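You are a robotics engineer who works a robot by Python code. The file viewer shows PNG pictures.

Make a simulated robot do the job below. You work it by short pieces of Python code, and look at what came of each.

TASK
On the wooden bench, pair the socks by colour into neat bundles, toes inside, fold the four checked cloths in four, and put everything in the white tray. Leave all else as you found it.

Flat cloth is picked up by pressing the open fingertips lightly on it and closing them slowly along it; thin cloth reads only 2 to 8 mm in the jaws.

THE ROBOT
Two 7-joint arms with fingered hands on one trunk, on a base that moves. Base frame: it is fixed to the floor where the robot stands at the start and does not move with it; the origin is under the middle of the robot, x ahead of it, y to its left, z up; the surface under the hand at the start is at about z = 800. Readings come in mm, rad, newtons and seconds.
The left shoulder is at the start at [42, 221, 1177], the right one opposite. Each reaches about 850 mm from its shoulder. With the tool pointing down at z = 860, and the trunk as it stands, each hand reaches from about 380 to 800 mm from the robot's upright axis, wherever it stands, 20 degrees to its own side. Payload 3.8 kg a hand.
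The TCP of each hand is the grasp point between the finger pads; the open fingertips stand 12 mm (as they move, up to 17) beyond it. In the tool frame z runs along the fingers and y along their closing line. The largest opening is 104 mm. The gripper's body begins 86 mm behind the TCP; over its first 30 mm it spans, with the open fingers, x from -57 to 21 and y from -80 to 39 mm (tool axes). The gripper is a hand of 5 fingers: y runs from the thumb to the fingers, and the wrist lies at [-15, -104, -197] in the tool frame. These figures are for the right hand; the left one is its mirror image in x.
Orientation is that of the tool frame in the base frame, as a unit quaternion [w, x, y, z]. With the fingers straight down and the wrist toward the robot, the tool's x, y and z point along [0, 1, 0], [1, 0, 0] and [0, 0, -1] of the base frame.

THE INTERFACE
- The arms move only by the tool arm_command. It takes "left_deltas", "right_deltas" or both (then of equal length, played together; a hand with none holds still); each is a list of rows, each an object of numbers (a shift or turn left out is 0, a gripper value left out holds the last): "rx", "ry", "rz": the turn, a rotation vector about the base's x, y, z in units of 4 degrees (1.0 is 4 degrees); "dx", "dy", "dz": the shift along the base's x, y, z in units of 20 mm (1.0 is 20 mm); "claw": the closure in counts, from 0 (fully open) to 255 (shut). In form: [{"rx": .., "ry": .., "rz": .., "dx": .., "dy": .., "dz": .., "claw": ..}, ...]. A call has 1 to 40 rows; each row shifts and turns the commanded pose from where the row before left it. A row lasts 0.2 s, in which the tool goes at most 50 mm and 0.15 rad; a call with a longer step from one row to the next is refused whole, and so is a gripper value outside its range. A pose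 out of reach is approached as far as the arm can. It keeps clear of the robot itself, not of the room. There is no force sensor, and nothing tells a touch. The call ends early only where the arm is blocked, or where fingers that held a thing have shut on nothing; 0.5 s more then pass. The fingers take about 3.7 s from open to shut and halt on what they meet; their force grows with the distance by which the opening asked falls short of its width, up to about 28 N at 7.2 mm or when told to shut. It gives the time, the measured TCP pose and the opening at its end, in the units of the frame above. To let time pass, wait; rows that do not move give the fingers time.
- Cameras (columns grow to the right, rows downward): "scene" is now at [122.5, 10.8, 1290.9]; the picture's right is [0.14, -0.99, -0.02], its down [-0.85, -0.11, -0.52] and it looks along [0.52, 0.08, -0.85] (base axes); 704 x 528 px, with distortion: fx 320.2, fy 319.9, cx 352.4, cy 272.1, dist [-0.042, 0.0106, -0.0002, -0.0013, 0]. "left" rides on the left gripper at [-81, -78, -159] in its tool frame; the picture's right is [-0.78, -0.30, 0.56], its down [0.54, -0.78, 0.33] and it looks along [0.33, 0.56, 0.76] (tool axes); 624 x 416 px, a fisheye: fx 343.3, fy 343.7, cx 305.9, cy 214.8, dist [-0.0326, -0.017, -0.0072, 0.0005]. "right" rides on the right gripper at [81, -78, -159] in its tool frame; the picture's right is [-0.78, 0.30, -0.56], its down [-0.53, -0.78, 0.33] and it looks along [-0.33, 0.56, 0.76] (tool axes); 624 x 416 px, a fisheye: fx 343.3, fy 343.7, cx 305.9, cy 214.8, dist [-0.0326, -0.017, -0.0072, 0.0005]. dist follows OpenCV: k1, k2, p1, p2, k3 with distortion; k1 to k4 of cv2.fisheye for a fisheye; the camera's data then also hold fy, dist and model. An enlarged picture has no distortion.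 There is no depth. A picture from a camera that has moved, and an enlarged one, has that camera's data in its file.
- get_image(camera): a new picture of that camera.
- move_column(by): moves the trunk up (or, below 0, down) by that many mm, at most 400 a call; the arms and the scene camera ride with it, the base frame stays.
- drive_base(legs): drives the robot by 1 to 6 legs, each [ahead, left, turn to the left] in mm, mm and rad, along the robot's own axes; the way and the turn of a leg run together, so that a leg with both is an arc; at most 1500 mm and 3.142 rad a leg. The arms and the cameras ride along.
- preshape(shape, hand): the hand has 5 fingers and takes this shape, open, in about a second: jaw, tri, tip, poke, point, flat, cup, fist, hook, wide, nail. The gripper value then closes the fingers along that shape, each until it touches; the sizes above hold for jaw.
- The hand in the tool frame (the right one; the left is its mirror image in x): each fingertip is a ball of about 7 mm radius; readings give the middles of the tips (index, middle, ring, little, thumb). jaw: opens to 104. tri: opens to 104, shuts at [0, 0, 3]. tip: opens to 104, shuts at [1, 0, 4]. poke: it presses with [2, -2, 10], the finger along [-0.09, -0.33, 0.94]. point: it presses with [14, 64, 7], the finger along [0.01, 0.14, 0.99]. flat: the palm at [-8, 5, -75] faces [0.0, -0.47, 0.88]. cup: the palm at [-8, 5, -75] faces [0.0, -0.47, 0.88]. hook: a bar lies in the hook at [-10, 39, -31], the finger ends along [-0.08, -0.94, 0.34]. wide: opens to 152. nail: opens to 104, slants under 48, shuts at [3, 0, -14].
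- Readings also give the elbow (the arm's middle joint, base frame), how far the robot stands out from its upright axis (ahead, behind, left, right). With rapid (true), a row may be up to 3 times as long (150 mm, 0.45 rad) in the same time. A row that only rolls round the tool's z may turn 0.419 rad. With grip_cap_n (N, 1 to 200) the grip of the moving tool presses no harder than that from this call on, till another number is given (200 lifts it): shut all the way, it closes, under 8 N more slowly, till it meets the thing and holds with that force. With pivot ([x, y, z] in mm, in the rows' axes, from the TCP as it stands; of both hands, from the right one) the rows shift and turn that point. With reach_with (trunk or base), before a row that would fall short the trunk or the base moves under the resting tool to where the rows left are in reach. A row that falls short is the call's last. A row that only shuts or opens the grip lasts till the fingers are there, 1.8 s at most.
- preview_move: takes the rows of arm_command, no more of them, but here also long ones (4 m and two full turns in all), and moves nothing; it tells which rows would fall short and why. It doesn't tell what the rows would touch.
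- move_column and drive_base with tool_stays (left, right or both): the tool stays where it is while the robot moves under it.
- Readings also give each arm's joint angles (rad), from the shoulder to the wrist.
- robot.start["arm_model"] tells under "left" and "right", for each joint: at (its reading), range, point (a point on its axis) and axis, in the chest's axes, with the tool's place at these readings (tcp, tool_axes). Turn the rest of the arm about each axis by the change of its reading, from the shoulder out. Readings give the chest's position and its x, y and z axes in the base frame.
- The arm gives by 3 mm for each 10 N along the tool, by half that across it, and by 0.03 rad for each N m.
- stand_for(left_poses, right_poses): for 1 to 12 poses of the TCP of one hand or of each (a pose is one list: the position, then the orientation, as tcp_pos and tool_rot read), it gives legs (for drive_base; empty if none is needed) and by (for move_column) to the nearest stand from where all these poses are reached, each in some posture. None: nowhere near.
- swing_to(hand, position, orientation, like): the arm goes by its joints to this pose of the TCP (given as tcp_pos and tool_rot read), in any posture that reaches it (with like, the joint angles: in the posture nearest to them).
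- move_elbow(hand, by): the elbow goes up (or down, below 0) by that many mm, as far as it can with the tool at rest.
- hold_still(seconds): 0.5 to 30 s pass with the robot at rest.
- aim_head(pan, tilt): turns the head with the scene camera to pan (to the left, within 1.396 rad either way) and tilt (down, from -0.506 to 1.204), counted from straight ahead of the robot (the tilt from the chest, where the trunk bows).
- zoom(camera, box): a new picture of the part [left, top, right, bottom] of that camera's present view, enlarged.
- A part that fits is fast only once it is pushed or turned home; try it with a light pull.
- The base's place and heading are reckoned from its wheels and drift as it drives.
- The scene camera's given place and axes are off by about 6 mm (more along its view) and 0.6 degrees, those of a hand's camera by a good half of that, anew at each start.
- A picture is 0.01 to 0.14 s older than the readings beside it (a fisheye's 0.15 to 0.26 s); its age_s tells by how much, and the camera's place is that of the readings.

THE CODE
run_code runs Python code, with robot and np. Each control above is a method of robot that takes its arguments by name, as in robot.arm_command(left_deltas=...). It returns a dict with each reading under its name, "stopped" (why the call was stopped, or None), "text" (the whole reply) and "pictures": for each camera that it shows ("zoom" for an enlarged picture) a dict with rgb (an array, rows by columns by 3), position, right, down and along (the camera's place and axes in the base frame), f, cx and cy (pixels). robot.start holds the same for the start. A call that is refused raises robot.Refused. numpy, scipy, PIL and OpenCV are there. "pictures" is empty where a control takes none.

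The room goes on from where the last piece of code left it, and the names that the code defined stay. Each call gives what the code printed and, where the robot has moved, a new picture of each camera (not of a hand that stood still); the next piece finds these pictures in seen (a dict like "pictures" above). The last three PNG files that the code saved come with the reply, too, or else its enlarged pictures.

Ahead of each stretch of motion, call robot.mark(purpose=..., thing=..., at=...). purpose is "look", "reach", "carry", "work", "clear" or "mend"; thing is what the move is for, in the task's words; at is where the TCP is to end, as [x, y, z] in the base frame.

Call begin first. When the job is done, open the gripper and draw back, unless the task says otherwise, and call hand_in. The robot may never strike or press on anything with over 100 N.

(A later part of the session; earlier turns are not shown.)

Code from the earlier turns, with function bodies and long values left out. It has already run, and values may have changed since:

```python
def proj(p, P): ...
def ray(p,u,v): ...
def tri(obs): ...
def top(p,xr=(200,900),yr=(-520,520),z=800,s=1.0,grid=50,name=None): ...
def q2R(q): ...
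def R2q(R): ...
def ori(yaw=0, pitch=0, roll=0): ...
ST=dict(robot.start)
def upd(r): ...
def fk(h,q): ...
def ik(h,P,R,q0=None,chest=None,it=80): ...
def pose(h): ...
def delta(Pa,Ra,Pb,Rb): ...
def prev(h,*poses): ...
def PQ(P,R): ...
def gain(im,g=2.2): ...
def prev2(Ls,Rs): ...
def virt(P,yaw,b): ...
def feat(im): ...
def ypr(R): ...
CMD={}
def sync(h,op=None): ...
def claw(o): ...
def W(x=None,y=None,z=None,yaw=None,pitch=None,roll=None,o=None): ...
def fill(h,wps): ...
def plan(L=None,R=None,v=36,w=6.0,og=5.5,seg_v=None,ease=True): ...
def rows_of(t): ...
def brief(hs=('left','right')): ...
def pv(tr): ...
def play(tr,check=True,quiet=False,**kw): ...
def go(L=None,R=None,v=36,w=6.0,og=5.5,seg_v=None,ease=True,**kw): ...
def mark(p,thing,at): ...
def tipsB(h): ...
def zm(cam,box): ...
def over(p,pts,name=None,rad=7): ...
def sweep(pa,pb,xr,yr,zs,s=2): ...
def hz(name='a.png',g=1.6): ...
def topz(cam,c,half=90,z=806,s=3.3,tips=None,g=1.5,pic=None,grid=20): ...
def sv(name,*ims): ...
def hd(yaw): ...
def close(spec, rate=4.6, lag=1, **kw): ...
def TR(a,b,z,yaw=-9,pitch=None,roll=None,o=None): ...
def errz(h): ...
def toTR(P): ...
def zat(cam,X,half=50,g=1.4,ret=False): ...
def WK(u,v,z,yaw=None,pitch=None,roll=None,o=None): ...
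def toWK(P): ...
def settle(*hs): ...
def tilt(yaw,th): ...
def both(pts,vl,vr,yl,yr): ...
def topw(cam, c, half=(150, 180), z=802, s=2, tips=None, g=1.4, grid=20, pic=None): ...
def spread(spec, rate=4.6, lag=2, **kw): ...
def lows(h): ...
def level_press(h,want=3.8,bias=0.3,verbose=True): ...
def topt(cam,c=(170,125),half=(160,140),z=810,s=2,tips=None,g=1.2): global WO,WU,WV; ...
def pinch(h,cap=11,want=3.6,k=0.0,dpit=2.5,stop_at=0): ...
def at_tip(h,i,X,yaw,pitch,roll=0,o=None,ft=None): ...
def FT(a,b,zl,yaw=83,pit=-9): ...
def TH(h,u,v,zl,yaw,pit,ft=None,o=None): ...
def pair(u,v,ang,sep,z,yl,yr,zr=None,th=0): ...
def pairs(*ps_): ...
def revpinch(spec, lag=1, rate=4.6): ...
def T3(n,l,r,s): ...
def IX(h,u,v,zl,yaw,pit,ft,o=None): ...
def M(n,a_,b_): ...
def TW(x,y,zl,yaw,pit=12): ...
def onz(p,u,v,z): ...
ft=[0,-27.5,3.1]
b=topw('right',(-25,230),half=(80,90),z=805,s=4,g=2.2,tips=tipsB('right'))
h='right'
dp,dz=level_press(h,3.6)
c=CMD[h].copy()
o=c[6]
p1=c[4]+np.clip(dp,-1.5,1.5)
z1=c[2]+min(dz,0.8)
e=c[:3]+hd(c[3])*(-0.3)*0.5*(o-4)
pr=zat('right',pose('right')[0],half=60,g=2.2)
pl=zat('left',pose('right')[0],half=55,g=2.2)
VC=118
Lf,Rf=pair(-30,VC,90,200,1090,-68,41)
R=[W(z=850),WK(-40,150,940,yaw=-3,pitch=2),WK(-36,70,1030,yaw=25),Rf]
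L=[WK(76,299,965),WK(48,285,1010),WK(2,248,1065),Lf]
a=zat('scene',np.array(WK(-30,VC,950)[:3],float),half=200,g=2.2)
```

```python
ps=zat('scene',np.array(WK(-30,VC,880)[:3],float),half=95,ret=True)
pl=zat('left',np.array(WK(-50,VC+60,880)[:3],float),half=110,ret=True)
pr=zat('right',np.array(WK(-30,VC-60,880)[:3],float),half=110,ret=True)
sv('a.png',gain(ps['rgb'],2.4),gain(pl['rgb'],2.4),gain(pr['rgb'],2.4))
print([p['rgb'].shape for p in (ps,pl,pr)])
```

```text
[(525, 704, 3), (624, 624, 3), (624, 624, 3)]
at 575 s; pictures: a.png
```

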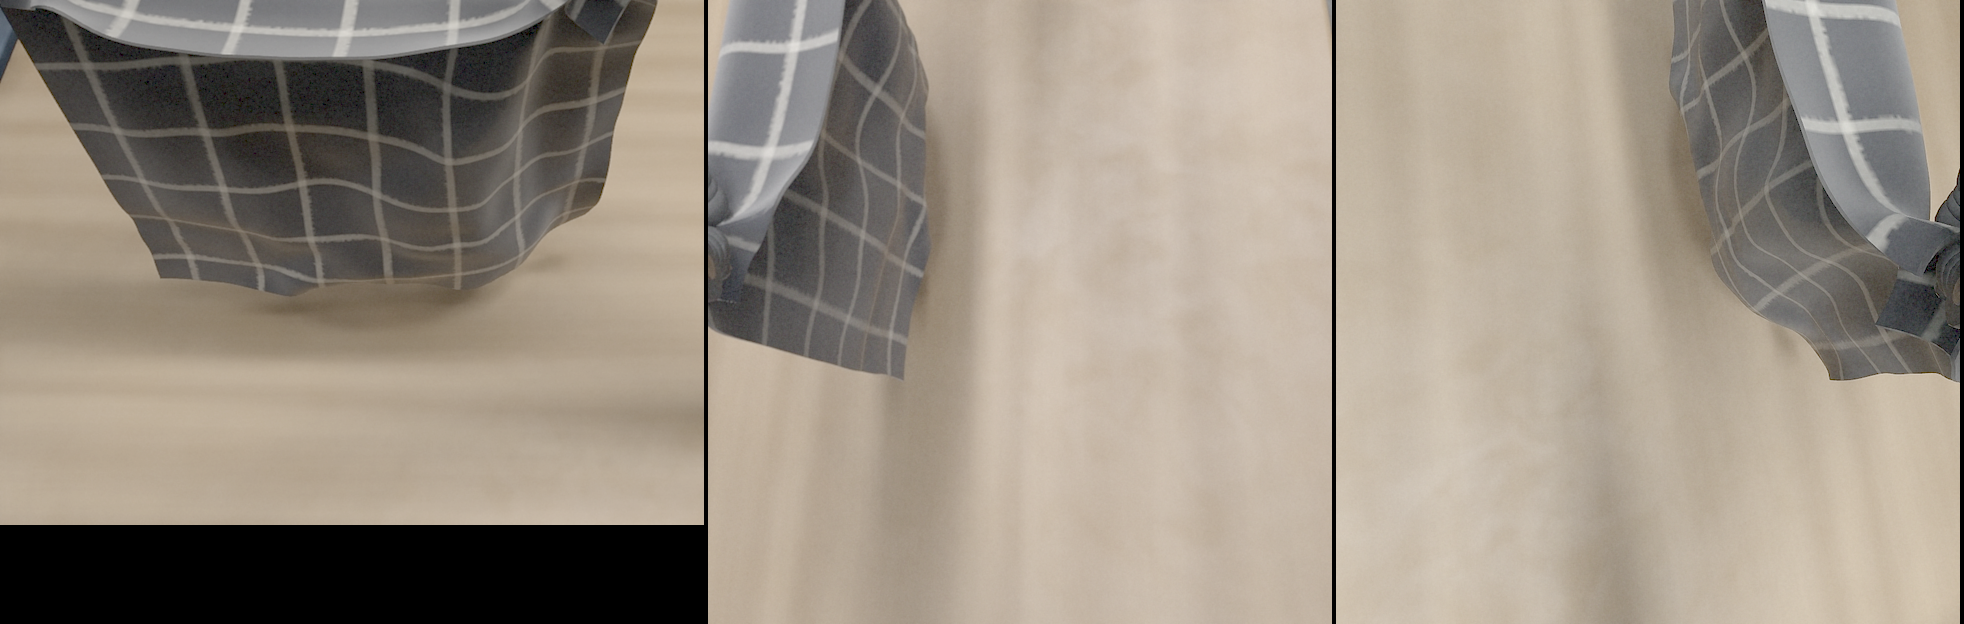

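```python
for n,obs in dict(BL=[(ps,160,278),(pl,904-708,380)],BRa=[(ps,545,235),(pr,1830-1336,380)],BRb=[(ps,602,200),(pr,1830-1336,380)],M=[(ps,458,289),(pr,1712-1336,258)]).items():
    X,e=tri(obs); print(n,toWK(X),X[2],e)
z=zat('scene',np.array(WK(0,10,850)[:3],float),half=40,g=2.6)
z2=zat('right',np.array(WK(-10,10,840)[:3],float),half=50,g=2.6)
sv('a.png',z,z2)
```

```text
BL [-22.7 238.9] 851.2 [3.7 3.7]
BRa [ 60.  -11.8] 764.2 [11.8 11.8]
BRb [  6.6 -18.3] 886.1 [4.1 4.1]
M [-27.8  64.5] 846.6 [2.6 2.6]
at 575 s; pictures: a.png
```

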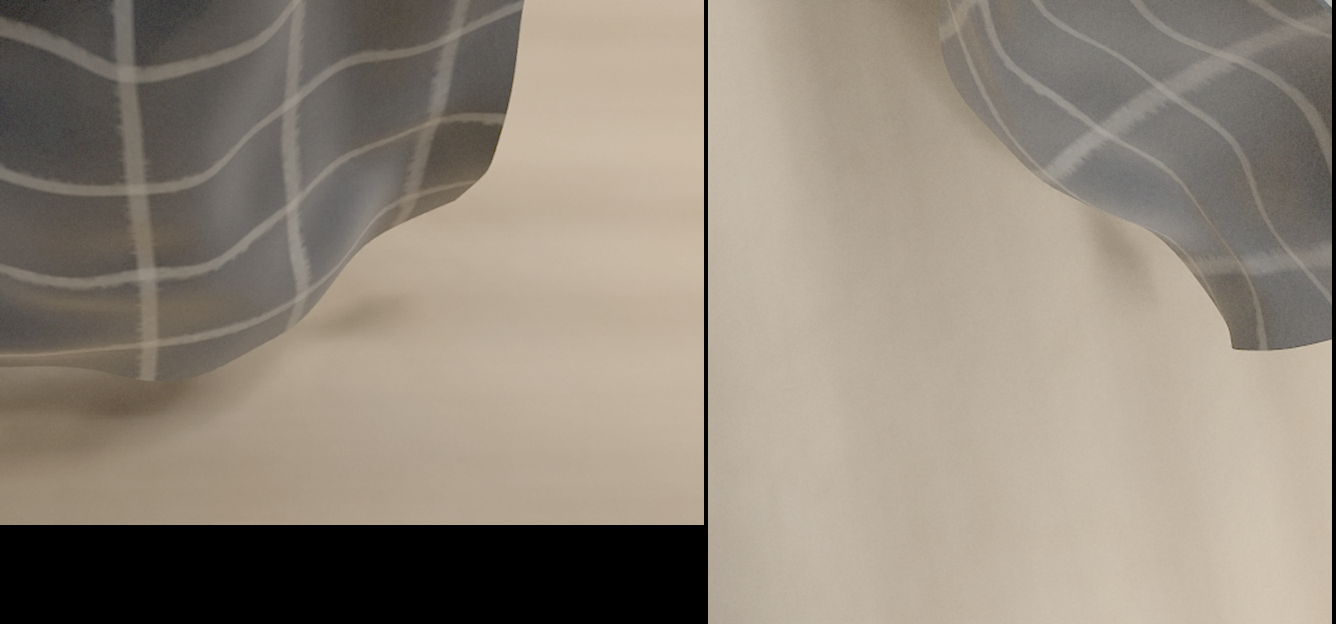

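```python
yl,yr=-68,41
K=pairs(*[(u,VC,90,200,z,yl,yr,None,th) for u,z,th in ((-20,1060,-2),(20,1036,0),(66,1006,3),(116,968,5),(170,924,6),(220,890,8))])
mark('work','grey checked cloth, first fold',K['R'][-1][:3])
r=go(**K,v=24)
a=topw('scene',(140,VC),half=(130,180),s=2.6,g=2.2)
sv('a.png',a)
```

```text
t 578.7 rows 15 wall 15.7
left tcp [724.  182.9 890.4] ypr [-68.1   4.    6.9] err [ 0.2 -1.5  0.4] w 7.0 elb [ 395.  467. 1096.] q [ 1.28  0.73 -1.23  1.29  1.6  -0.89 -0.69]
    tips y [ 8.8  9.6  5.1 -5.5] z [3.9 2.7 0.3 0.9] low [879.4 882.6 886.7 881.9]
right tcp [695.2 -13.8 889.6] ypr [41.4  5.2 -6. ] err [-0.1 -0.2 -0.4] w 7.0 elb [ 319. -262. 1076.] q [ 1.25  0.5  -1.23  1.35  1.15 -0.87 -0.11]
    tips y [10.9  7.5  6.1 -2.9] z [4.3 2.1 0.3 0.5] low [878.7 882.4 885.6 881.7]
at 579 s; pictures: scene, right, left, a.png
```

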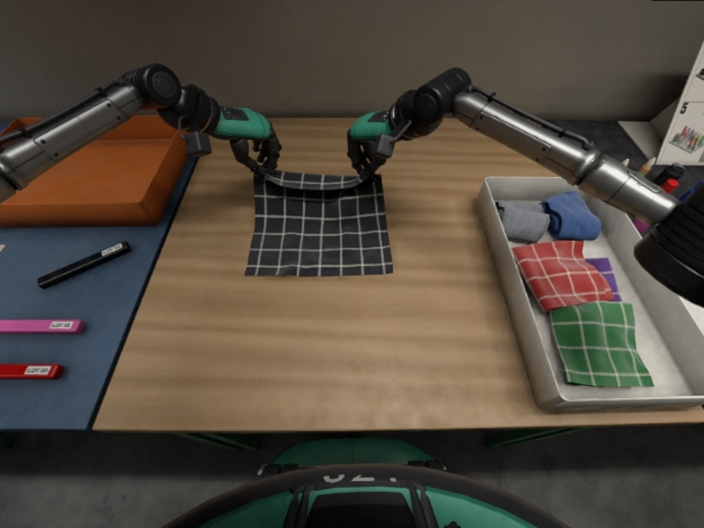

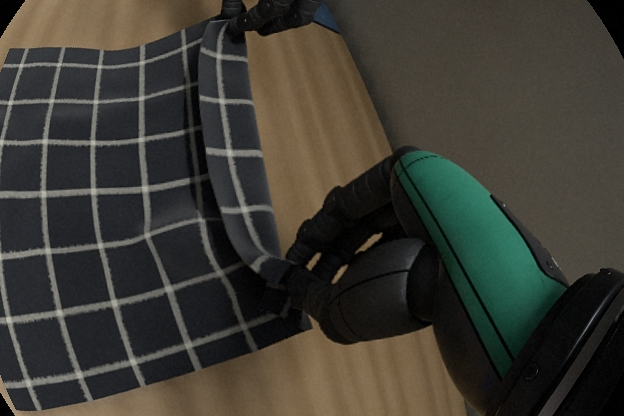

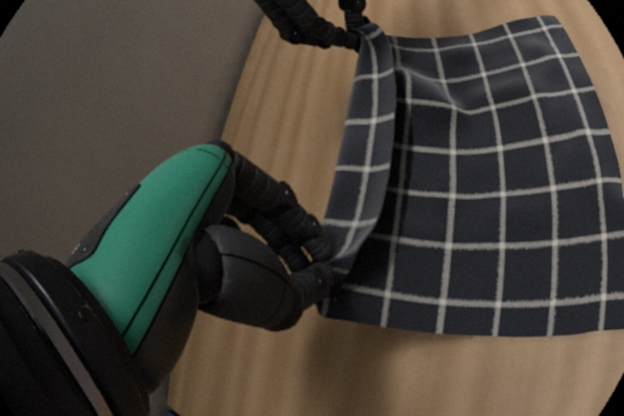

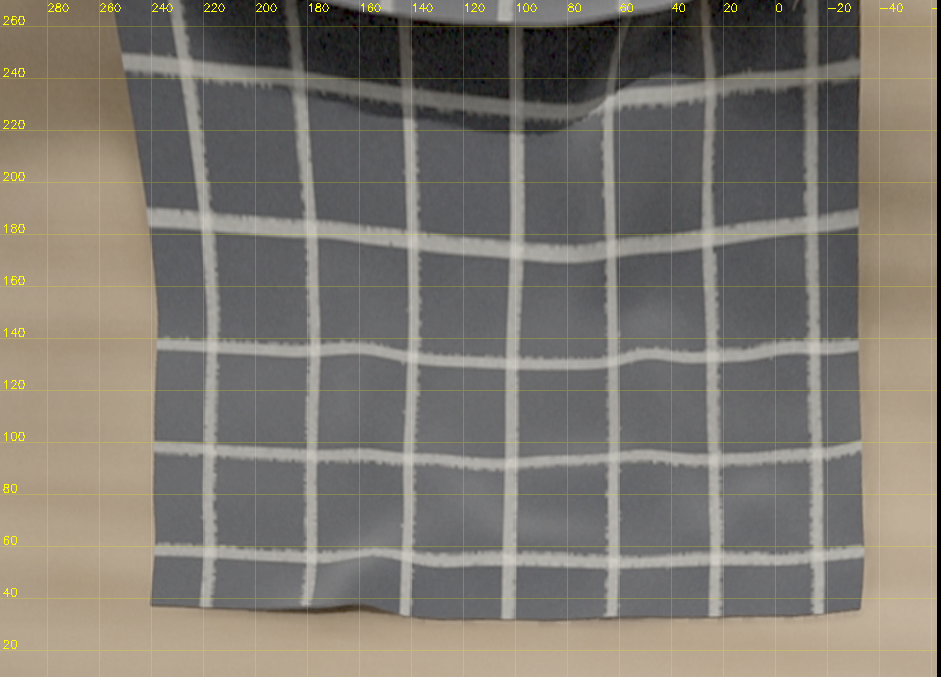

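```python
K=pairs(*[(u,VC-1,90,200,z,yl,yr,z+2,th) for u,z,th in ((176,885,5),(138,871,3),(111,849,1),(94,826,0))])
for k in ('L','R'): K[k][-1][4]=2.0; K[k][-1][5]=0.0
r=go(**K,v=20)
a=topw('scene',(105,VC-14),half=(100,170),s=2.6,g=2.2)
b=topw('right',(85,15),half=(70,70),z=805,s=4,g=2.2,tips=tipsB('right'))
c=topw('left',(85,205),half=(70,70),z=802,s=4,g=2.2,tips=tipsB('left'))
sv('a.png',a); sv('b.png',c,b)
```

```text
t 581.1 rows 9 wall 8.7
left tcp [599.  200.7 826.5] ypr [-68.1   1.9  -0. ] err [ 0.  -0.7  0.5] w 7.0 elb [ 338.  532. 1085.] q [ 1.11  1.   -1.3   1.73  1.54 -0.78 -0.48]
    tips y [ 8.8  9.6  5.1 -5.5] z [3.9 2.7 0.3 0.9] low [815.9 817.1 819.4 818.4]
right tcp [570.5   3.5 827.7] ypr [40.8  1.7  0.1] err [ 0.   0.1 -0.3] w 7.0 elb [ 262. -310. 1049.] q [ 1.08  0.72 -1.29  1.78  1.   -0.86  0.19]
    tips y [10.9  7.5  6.1 -2.9] z [4.3 2.1 0.3 0.5] low [816.7 818.8 820.5 820.1]
at 581 s; pictures: scene, right, left, a.png, b.png
```

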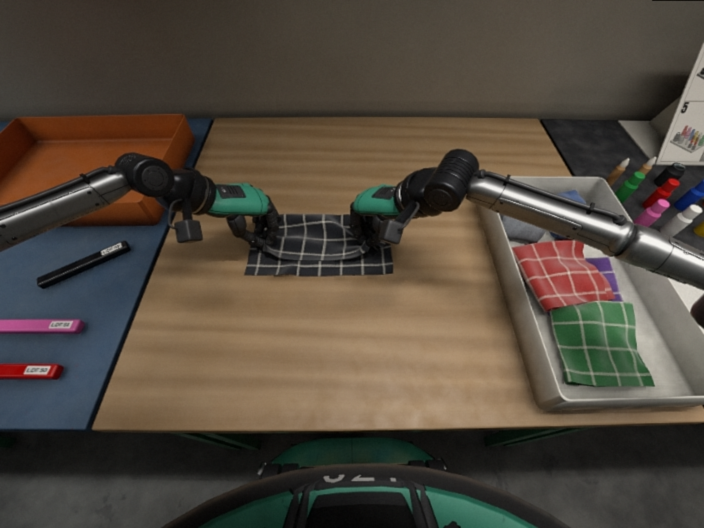

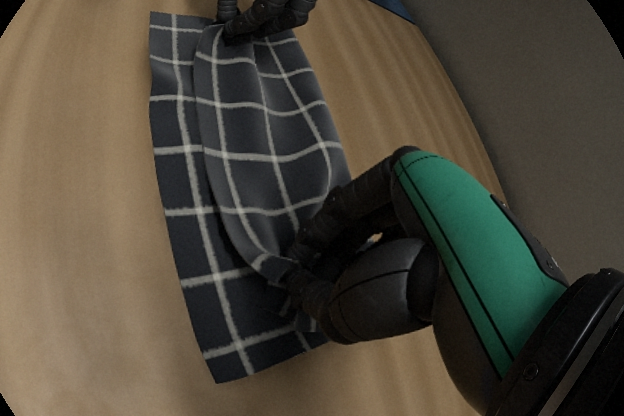

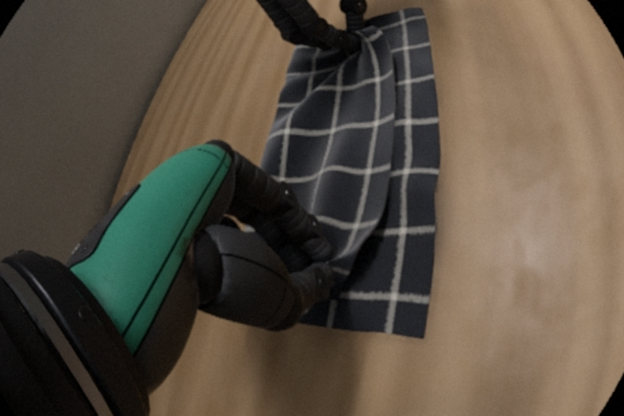

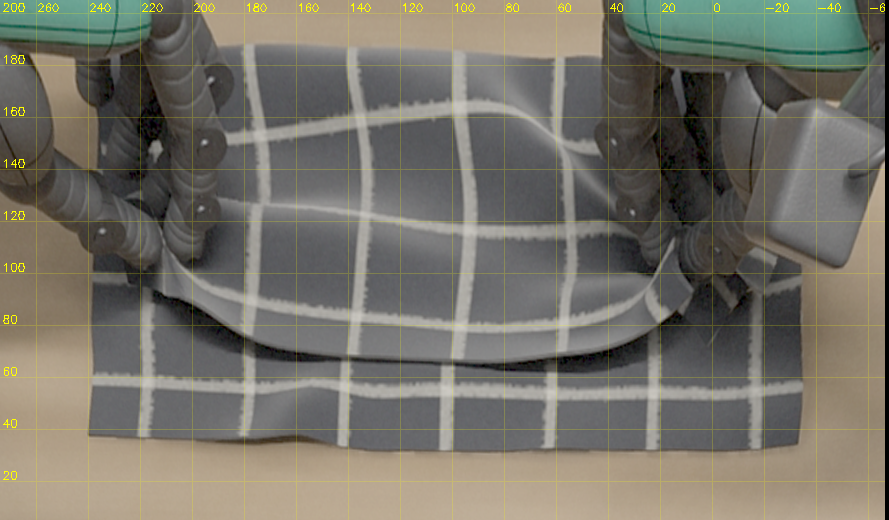

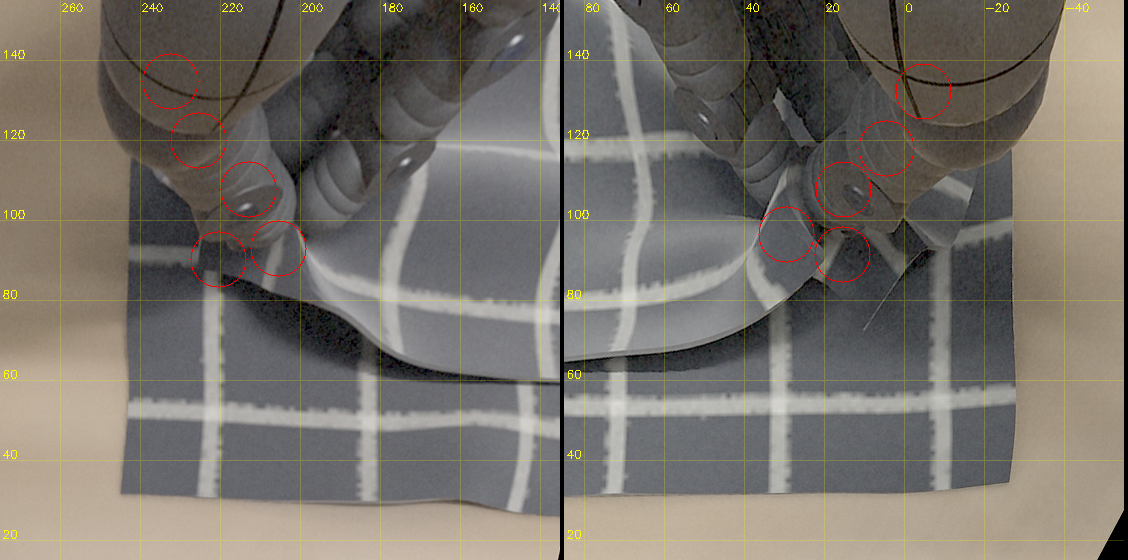

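```python
L=[WK(68,221,821),WK(63,221,809.5)]
R=[WK(68,20,823),WK(63,20,812)]
r=go(L=L,R=R,seg_v=[14,7])
print(errz('left'),errz('right'))
a=topw('scene',(105,VC-14),half=(100,170),s=2.6,g=2.2)
b=topw('right',(75,15),half=(70,70),z=805,s=4,g=2.2,tips=tipsB('right'))
c=topw('left',(75,205),half=(70,70),z=802,s=4,g=2.2,tips=tipsB('left'))
sv('a.png',a); sv('b.png',c,b)
```

```text
t 582.5 rows 5 wall 4.7
left tcp [568.3 208.9 810.6] ypr [-68.1   1.9  -0. ] err [-0.6 -0.9  1.1] w 7.0 elb [ 320.  548. 1086.] q [ 1.04  1.08 -1.31  1.83  1.49 -0.71 -0.45]
    tips y [ 8.8  9.6  5.1 -5.5] z [3.9 2.7 0.3 0.9] low [800.  801.2 803.5 802.5]
right tcp [540.2  10.8 815.5] ypr [40.8  2.   0.1] err [-0.  -0.   3.5] w 7.3 elb [ 248. -317. 1042.] q [ 1.02  0.76 -1.3   1.87  0.9  -0.85  0.27]
    tips y [10.9  7.5  6.1 -4.1] z [ 4.3  2.1  0.3 -0.7] low [804.6 806.6 808.3 809.1]
1.1000000000000227 3.5
at 583 s; pictures: scene, right, left, a.png, b.png
```

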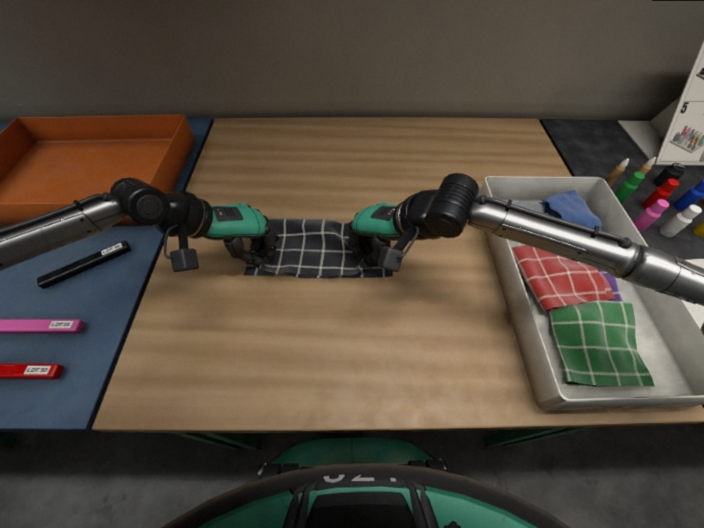

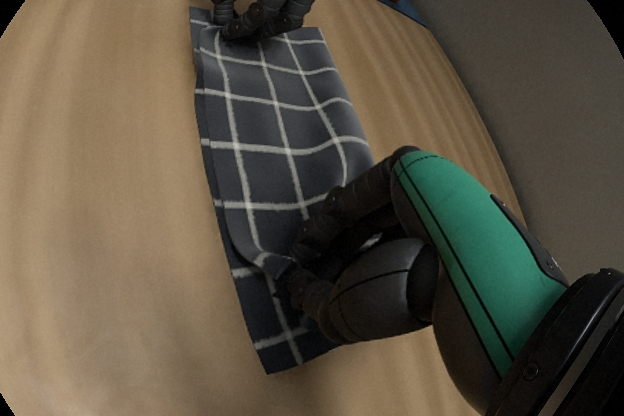

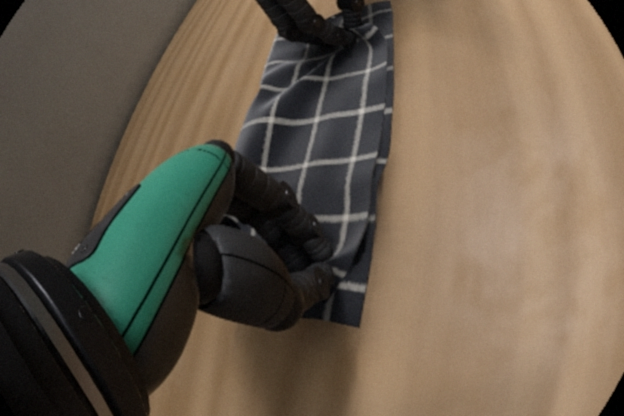

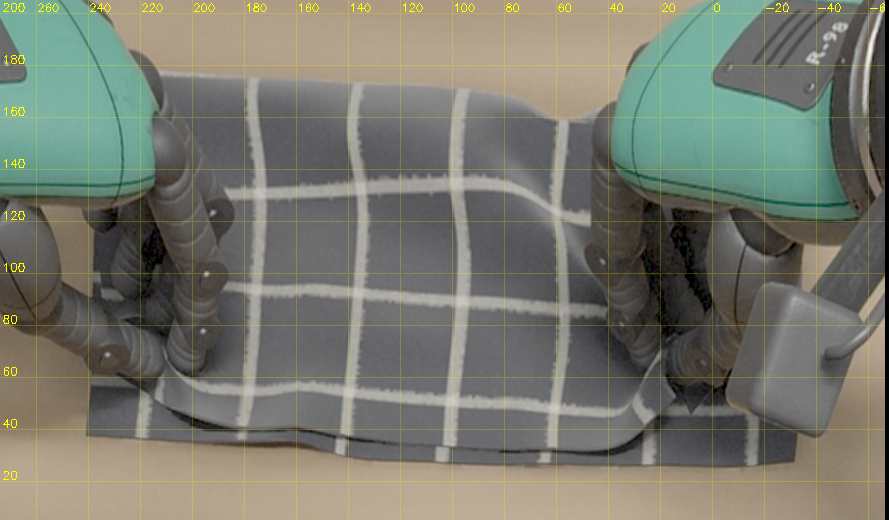

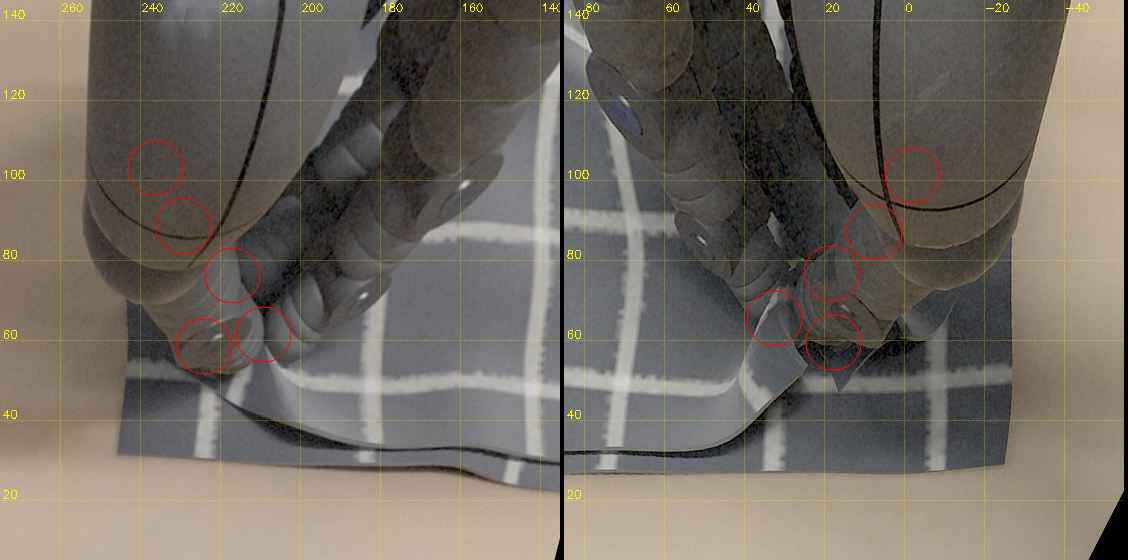

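```python
pr=zat('right',pose('right')[0],half=40,g=2.4)
pl=zat('left',pose('left')[0],half=40,g=2.4)
ps=zat('scene',pose('right')[0],half=28,g=2.4)
sv('a.png',pl,pr,ps)
```

```text
at 583 s; pictures: a.png
```

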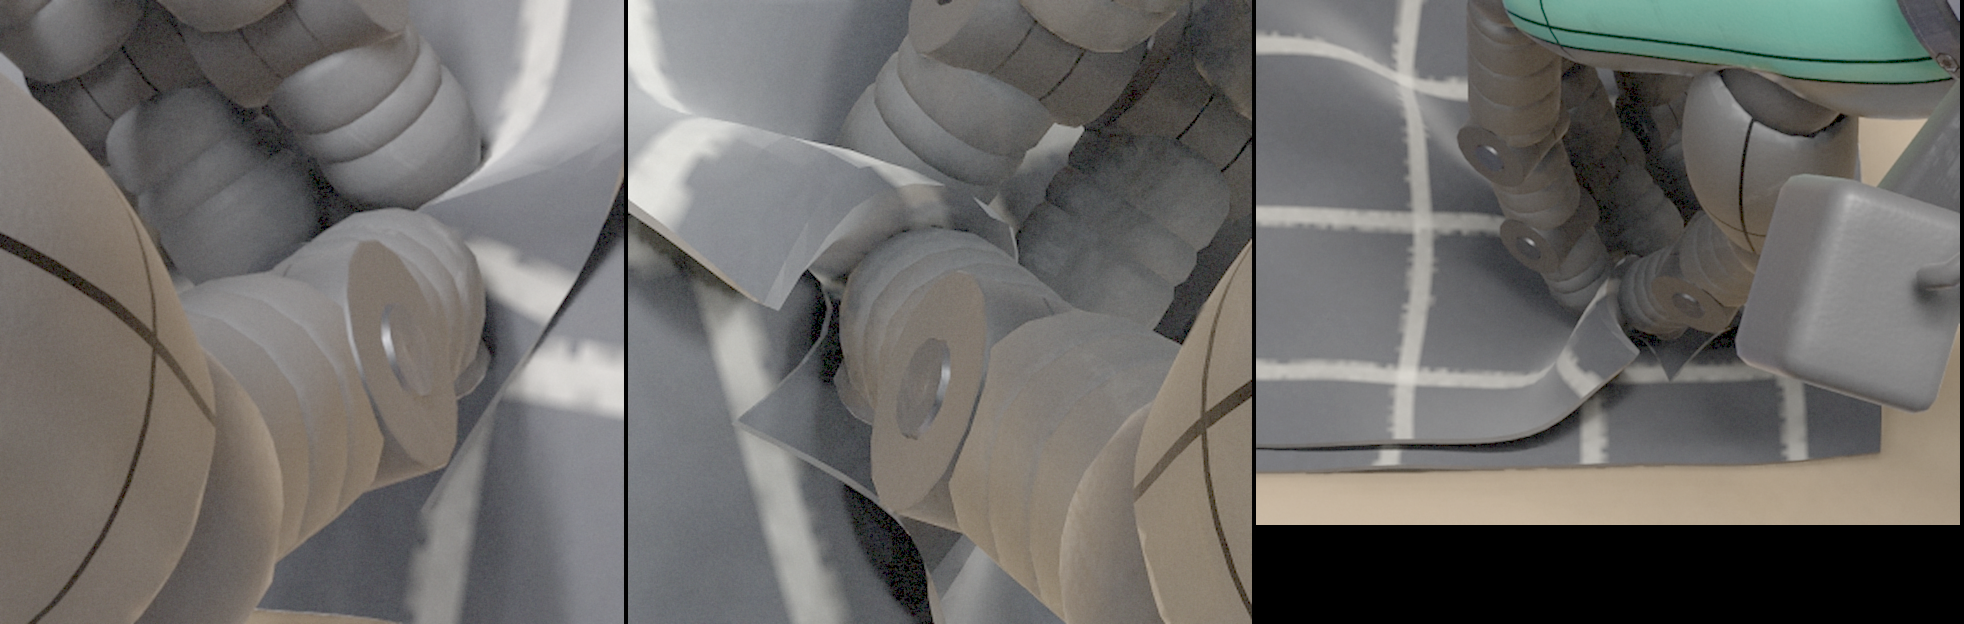

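```python
mark('work','grey checked cloth, smooth the corners out',CMD['right'][:3])
r=revpinch({'left':(32,-1.5,-0.8,1),'right':(44,-2.4,0.6,1)})
a=topw('scene',(105,VC-14),half=(100,170),s=2.6,g=2.2)
b=topw('right',(75,15),half=(70,70),z=805,s=4,g=2.2,tips=tipsB('right'))
c=topw('left',(75,205),half=(70,70),z=802,s=4,g=2.2,tips=tipsB('left'))
sv('a.png',a); sv('b.png',c,b)
```

```text
t 584.8 rows 9 wall 10.6
left tcp [562.4 221.9 809.7] ypr [-68.1   0.6   0.1] err [-1.2 -0.8  1. ] w 27.0 elb [ 314.  554. 1090.] q [ 1.04  1.11 -1.31  1.85  1.49 -0.73 -0.45]
    tips y [ 16.8  18.2  18.7 -12.6] z [3.1 2.7 0.1 0.6] low [799.8 800.2 802.9 802. ]
right tcp [525.2  -1.1 814.1] ypr [41.  -0.   0.1] err [0.1 1.2 1.5] w 39.7 elb [ 239. -326. 1046.] q [ 1.01  0.81 -1.3   1.92  0.91 -0.88  0.27]
    tips y [ 27.6  29.   26.8 -19.9] z [ 3.9  2.5 -0.3  1.6] low [803.2 804.6 807.3 805.5]
at 585 s; pictures: scene, right, left, a.png, b.png
```

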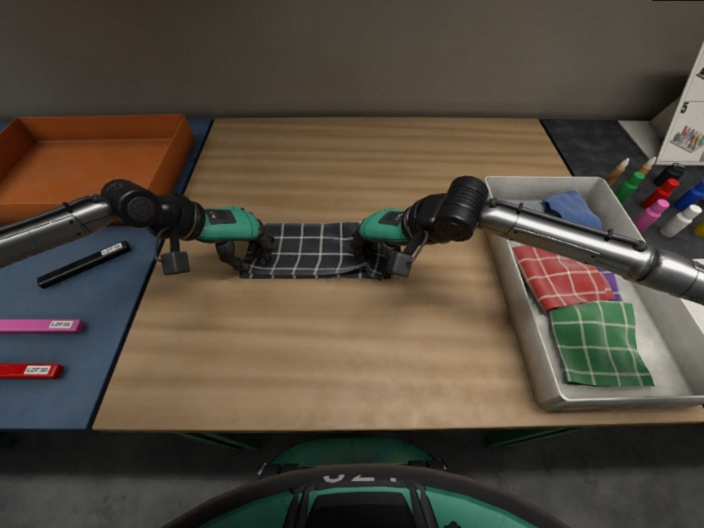

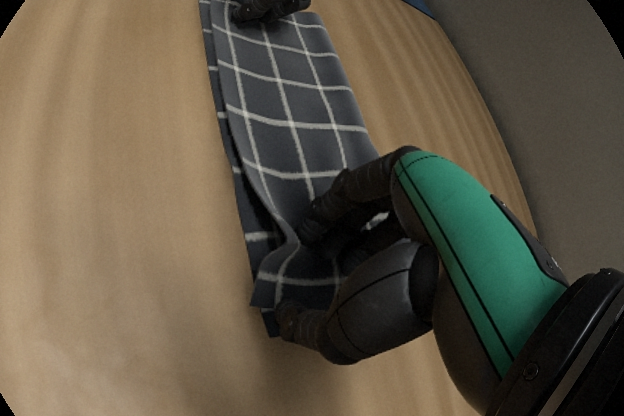

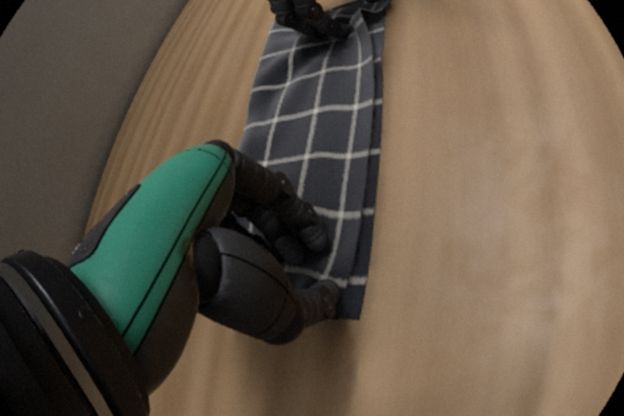

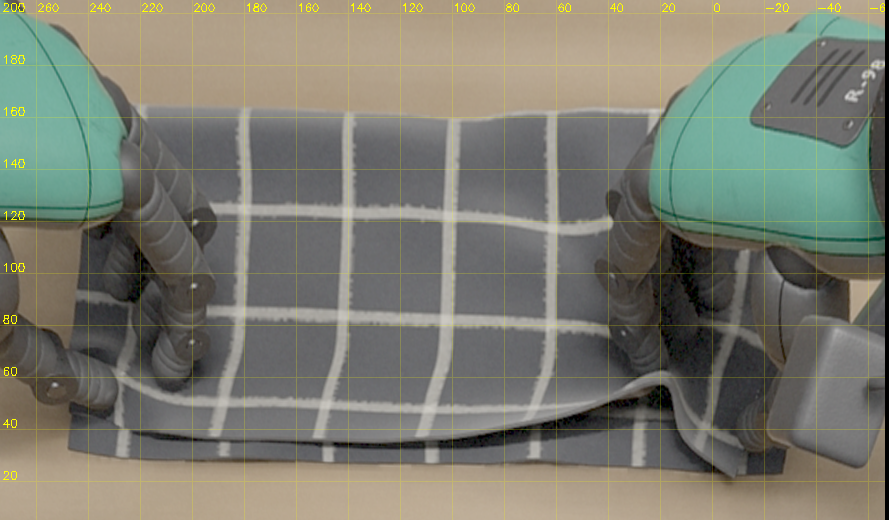

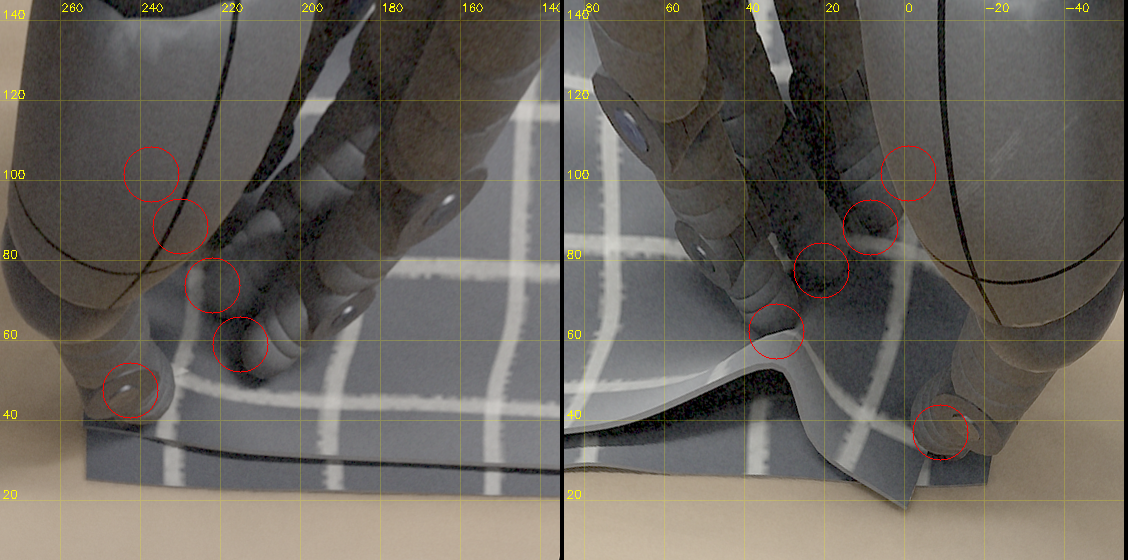

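```python
T=tipsB('right')[4]
pr=zat('right',T,half=40,g=2.4)
ps=zat('scene',T,half=28,g=2.4)
pl=zat('left',T,half=30,g=2.4)
sv('a.png',pr,ps,pl); print(ST['right_fingertips'],ST['right_gripper_width'])
```

```text
[[7.5, 27.6, 3.9], [-11.4, 29.0, 2.5], [-27.4, 26.8, -0.3], [-43.8, 28.4, -11.6], [-0.1, -19.9, 1.6]] 39.7
at 585 s; pictures: a.png
```

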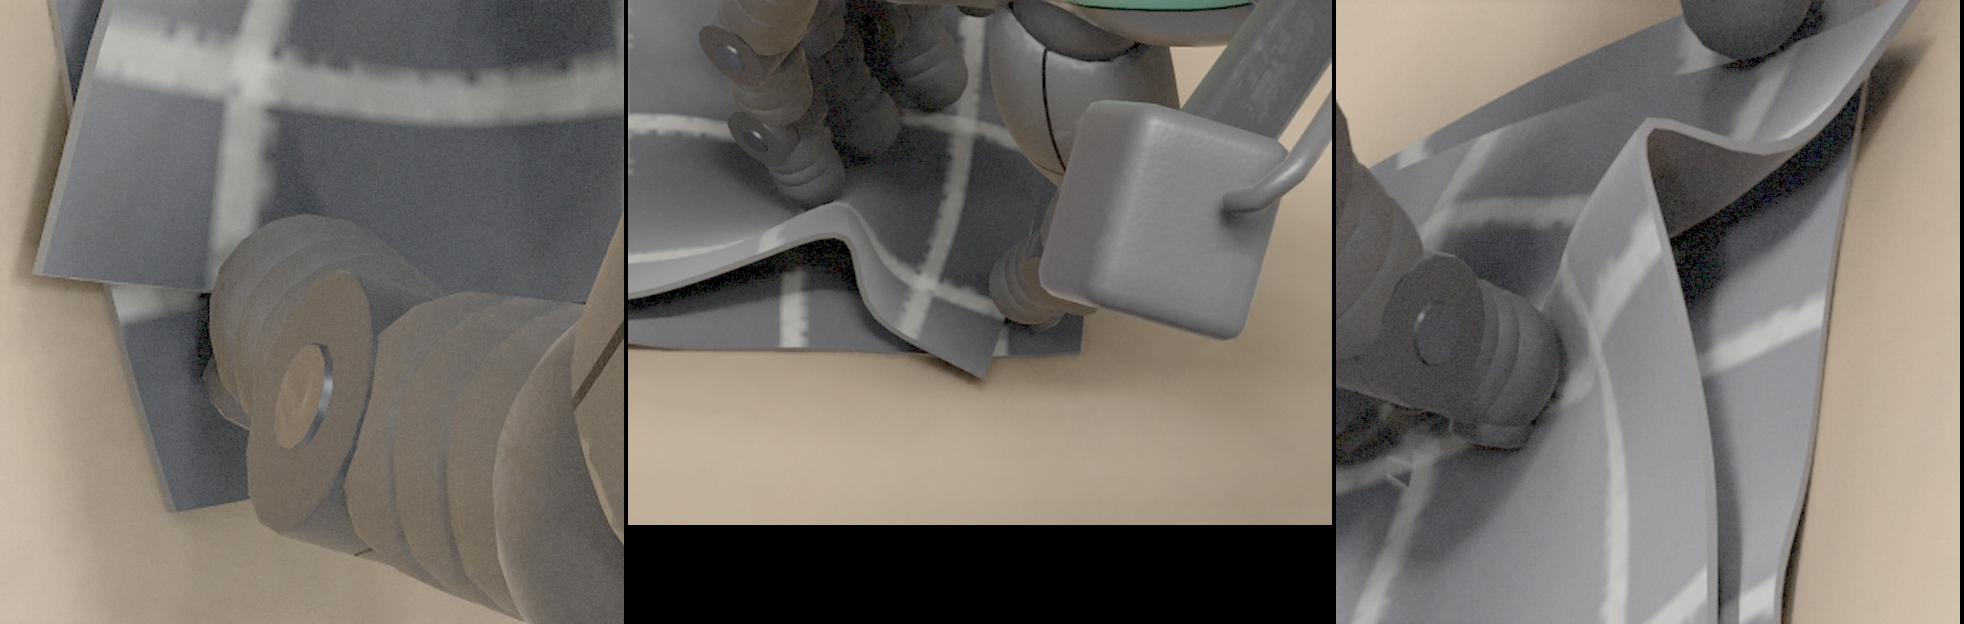

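```python
L=[W(z=835),WK(20,290,900,o=40),WK(-30,330,960)]
R=[W(z=838),WK(62,20,858,yaw=50,o=50),WK(70,35,865,yaw=56,o=56)]
mark('clear','grey checked cloth',R[-1][:3])
r=go(L=L,R=R,seg_v=[14,34,34])
a=topw('scene',(95,VC-8),half=(100,170),s=2.6,g=2.2)
b=topw('right',(75,25),half=(80,80),z=805,s=3.5,g=2.2)
sv('a.png',a,b)
```

```text
t 587.8 rows 9 wall 4.5
left tcp [491.9 330.1 960.4] ypr [-68.1   0.7   0.1] err [-0.5 -0.8  0.4] w 41.3 elb [ 193.  616. 1191.] q [ 1.17  1.68 -1.16  2.21  1.95 -0.91 -0.66]
    tips y [ 27.   27.   27.  -28.5] z [ 3.9  4.2 -0.6  2.3] low [949.8 949.6 954.4 950.7]
right tcp [549.   25.  864.9] ypr [56.  -0.4  0. ] err [-0.3  0.3 -0.1] w 55.6 elb [ 276. -307. 1066.] q [ 1.16  0.7  -1.28  1.8   1.24 -0.96 -0.1 ]
    tips y [ 34.8  35.1  35.  -36. ] z [ 3.9  4.  -0.2  3.2] low [853.8 853.7 857.9 854.9]
at 588 s; pictures: scene, right, left, a.png
```

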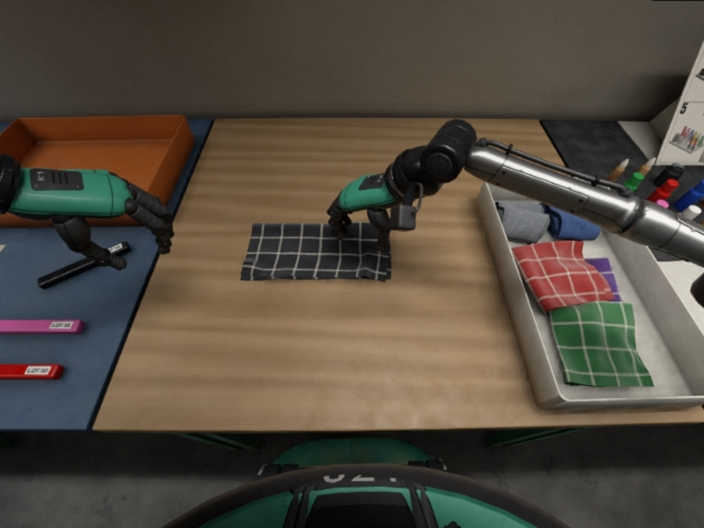

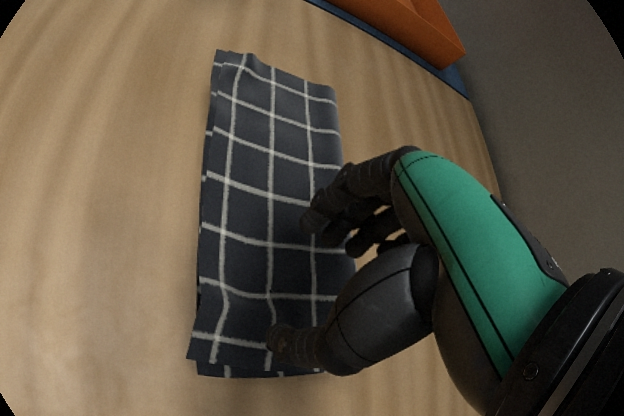

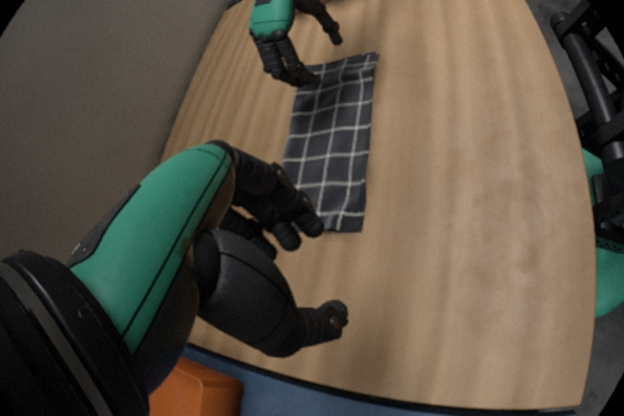

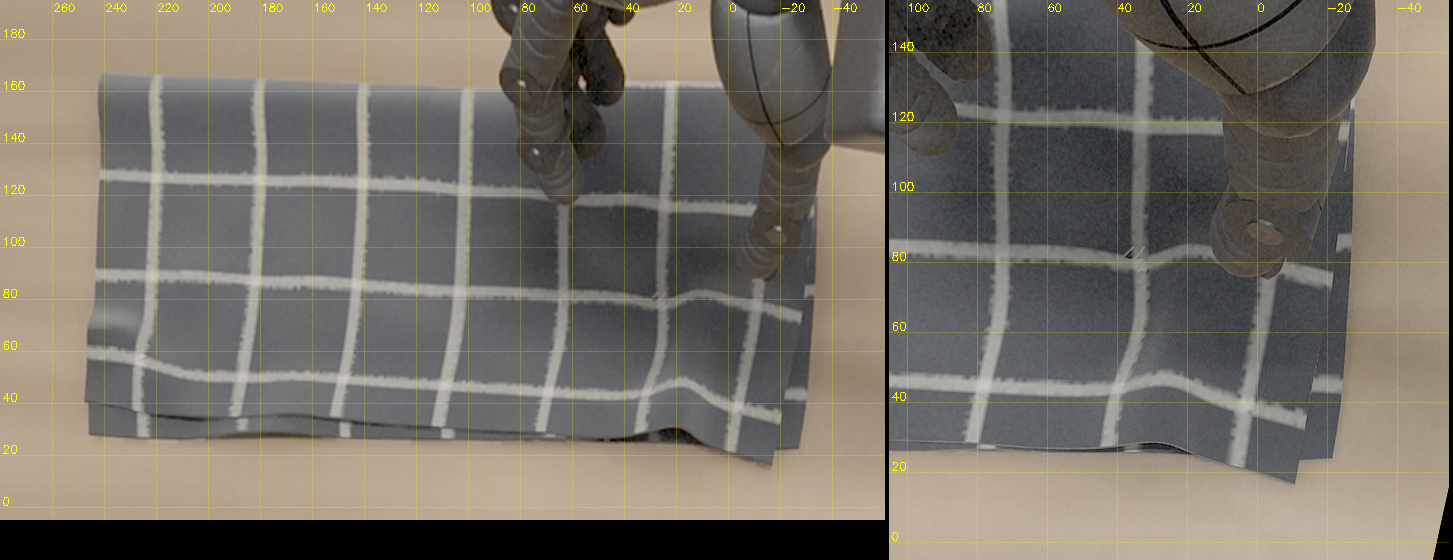

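```python
R=[WK(84,95,848,yaw=76,pitch=0.5,o=64),WK(88,110,822,yaw=79.5,pitch=0.5,o=64),WK(88,110,810,yaw=79.5,pitch=0.5,o=64)]
mark('reach','grey checked cloth, its middle line',R[-1][:3])
r=go(R=R,seg_v=[30,18,6])
print(errz('right'))
b=topw('right',(90,110),half=(85,85),z=805,s=3.5,g=2.2,tips=tipsB('right'))
a=topw('scene',(95,VC-8),half=(100,170),s=2.6,g=2.2)
sv('a.png',a,b)
```

```text
t 590.0 rows 9 wall 2.9
right tcp [577.6  97.4 813.6] ypr [79.4  0.4 -0.2] err [-0.2  1.1  3.6] w 64.5 elb [ 322. -221. 1040.] q [ 1.14  0.36 -1.29  1.34  1.49 -1.   -0.74]
    tips y [ 39.4  39.1  38.3 -41.1] z [3.8 4.1 0.4 3.2] low [803.  802.8 806.5 803.1]
3.6000000000000227
at 590 s; pictures: scene, right, a.png
```

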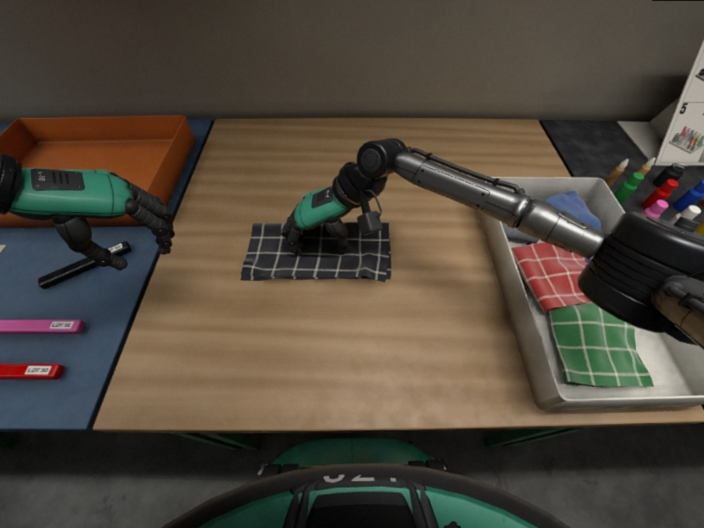

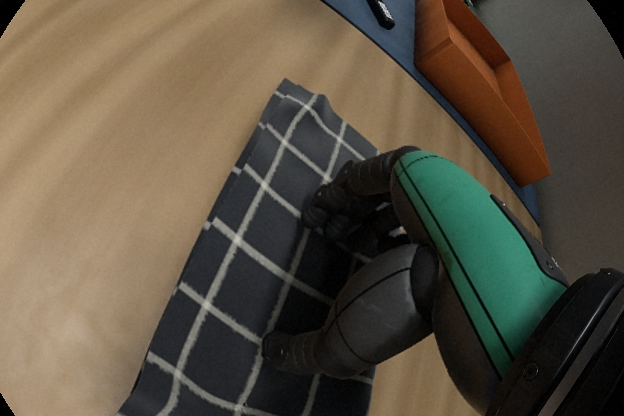

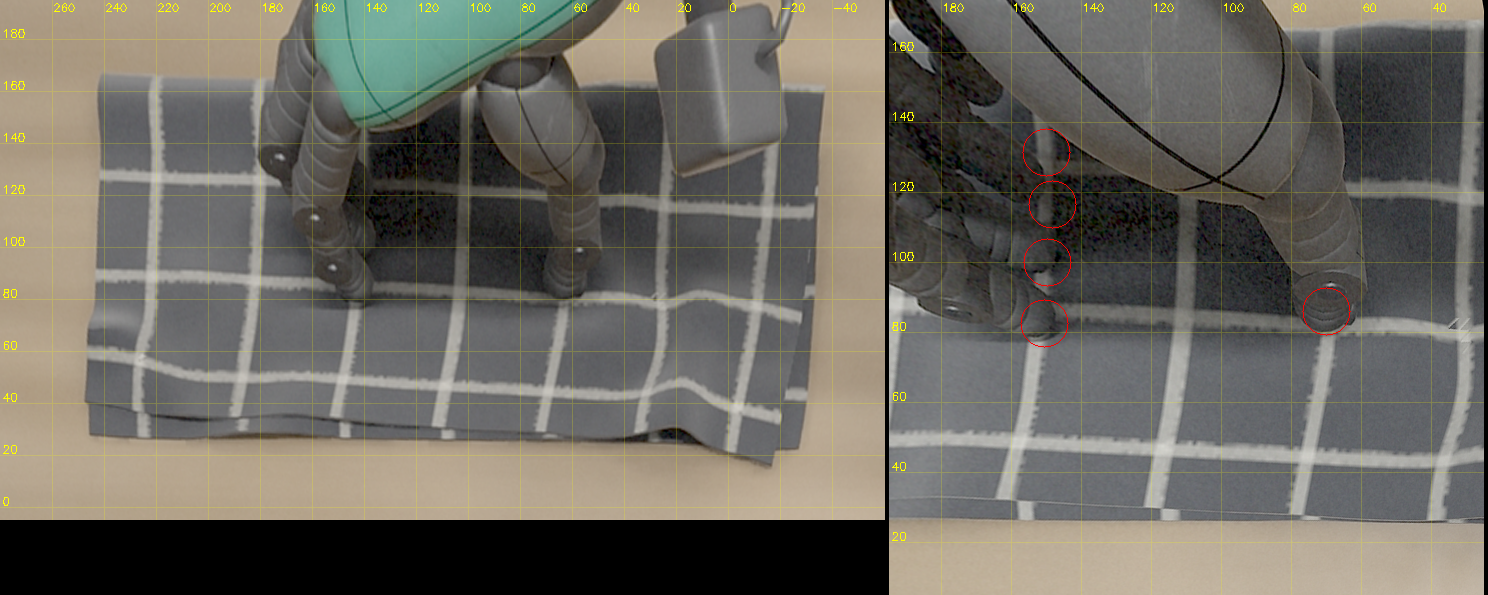

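```python
mark('work','grey checked cloth, second fold',CMD['right'][:3])
r=pinch('right',cap=13,want=4.2)
pr=zat('right',pose('right')[0],half=70,g=2.2)
a=topw('scene',(95,VC-8),half=(100,170),s=2.6,g=2.2)
sv('a.png',a,pr)
```

```text
level: dp 0.47 dz -0.6
t 593.2 rows 15 wall 12.2
right tcp [578.1  99.  812.9] ypr [79.6  3.7 -0.4] err [0.3 2.7 4.2] w 14.3 elb [ 316. -225. 1034.] q [ 1.11  0.37 -1.26  1.34  1.52 -0.97 -0.79]
    tips y [11.4 13.3 11.  -5.1] z [ 3.4  3.4  1.1 -0.3] low [803.2 803.4 805.7 805.9]
at 593 s; pictures: scene, right, a.png
```

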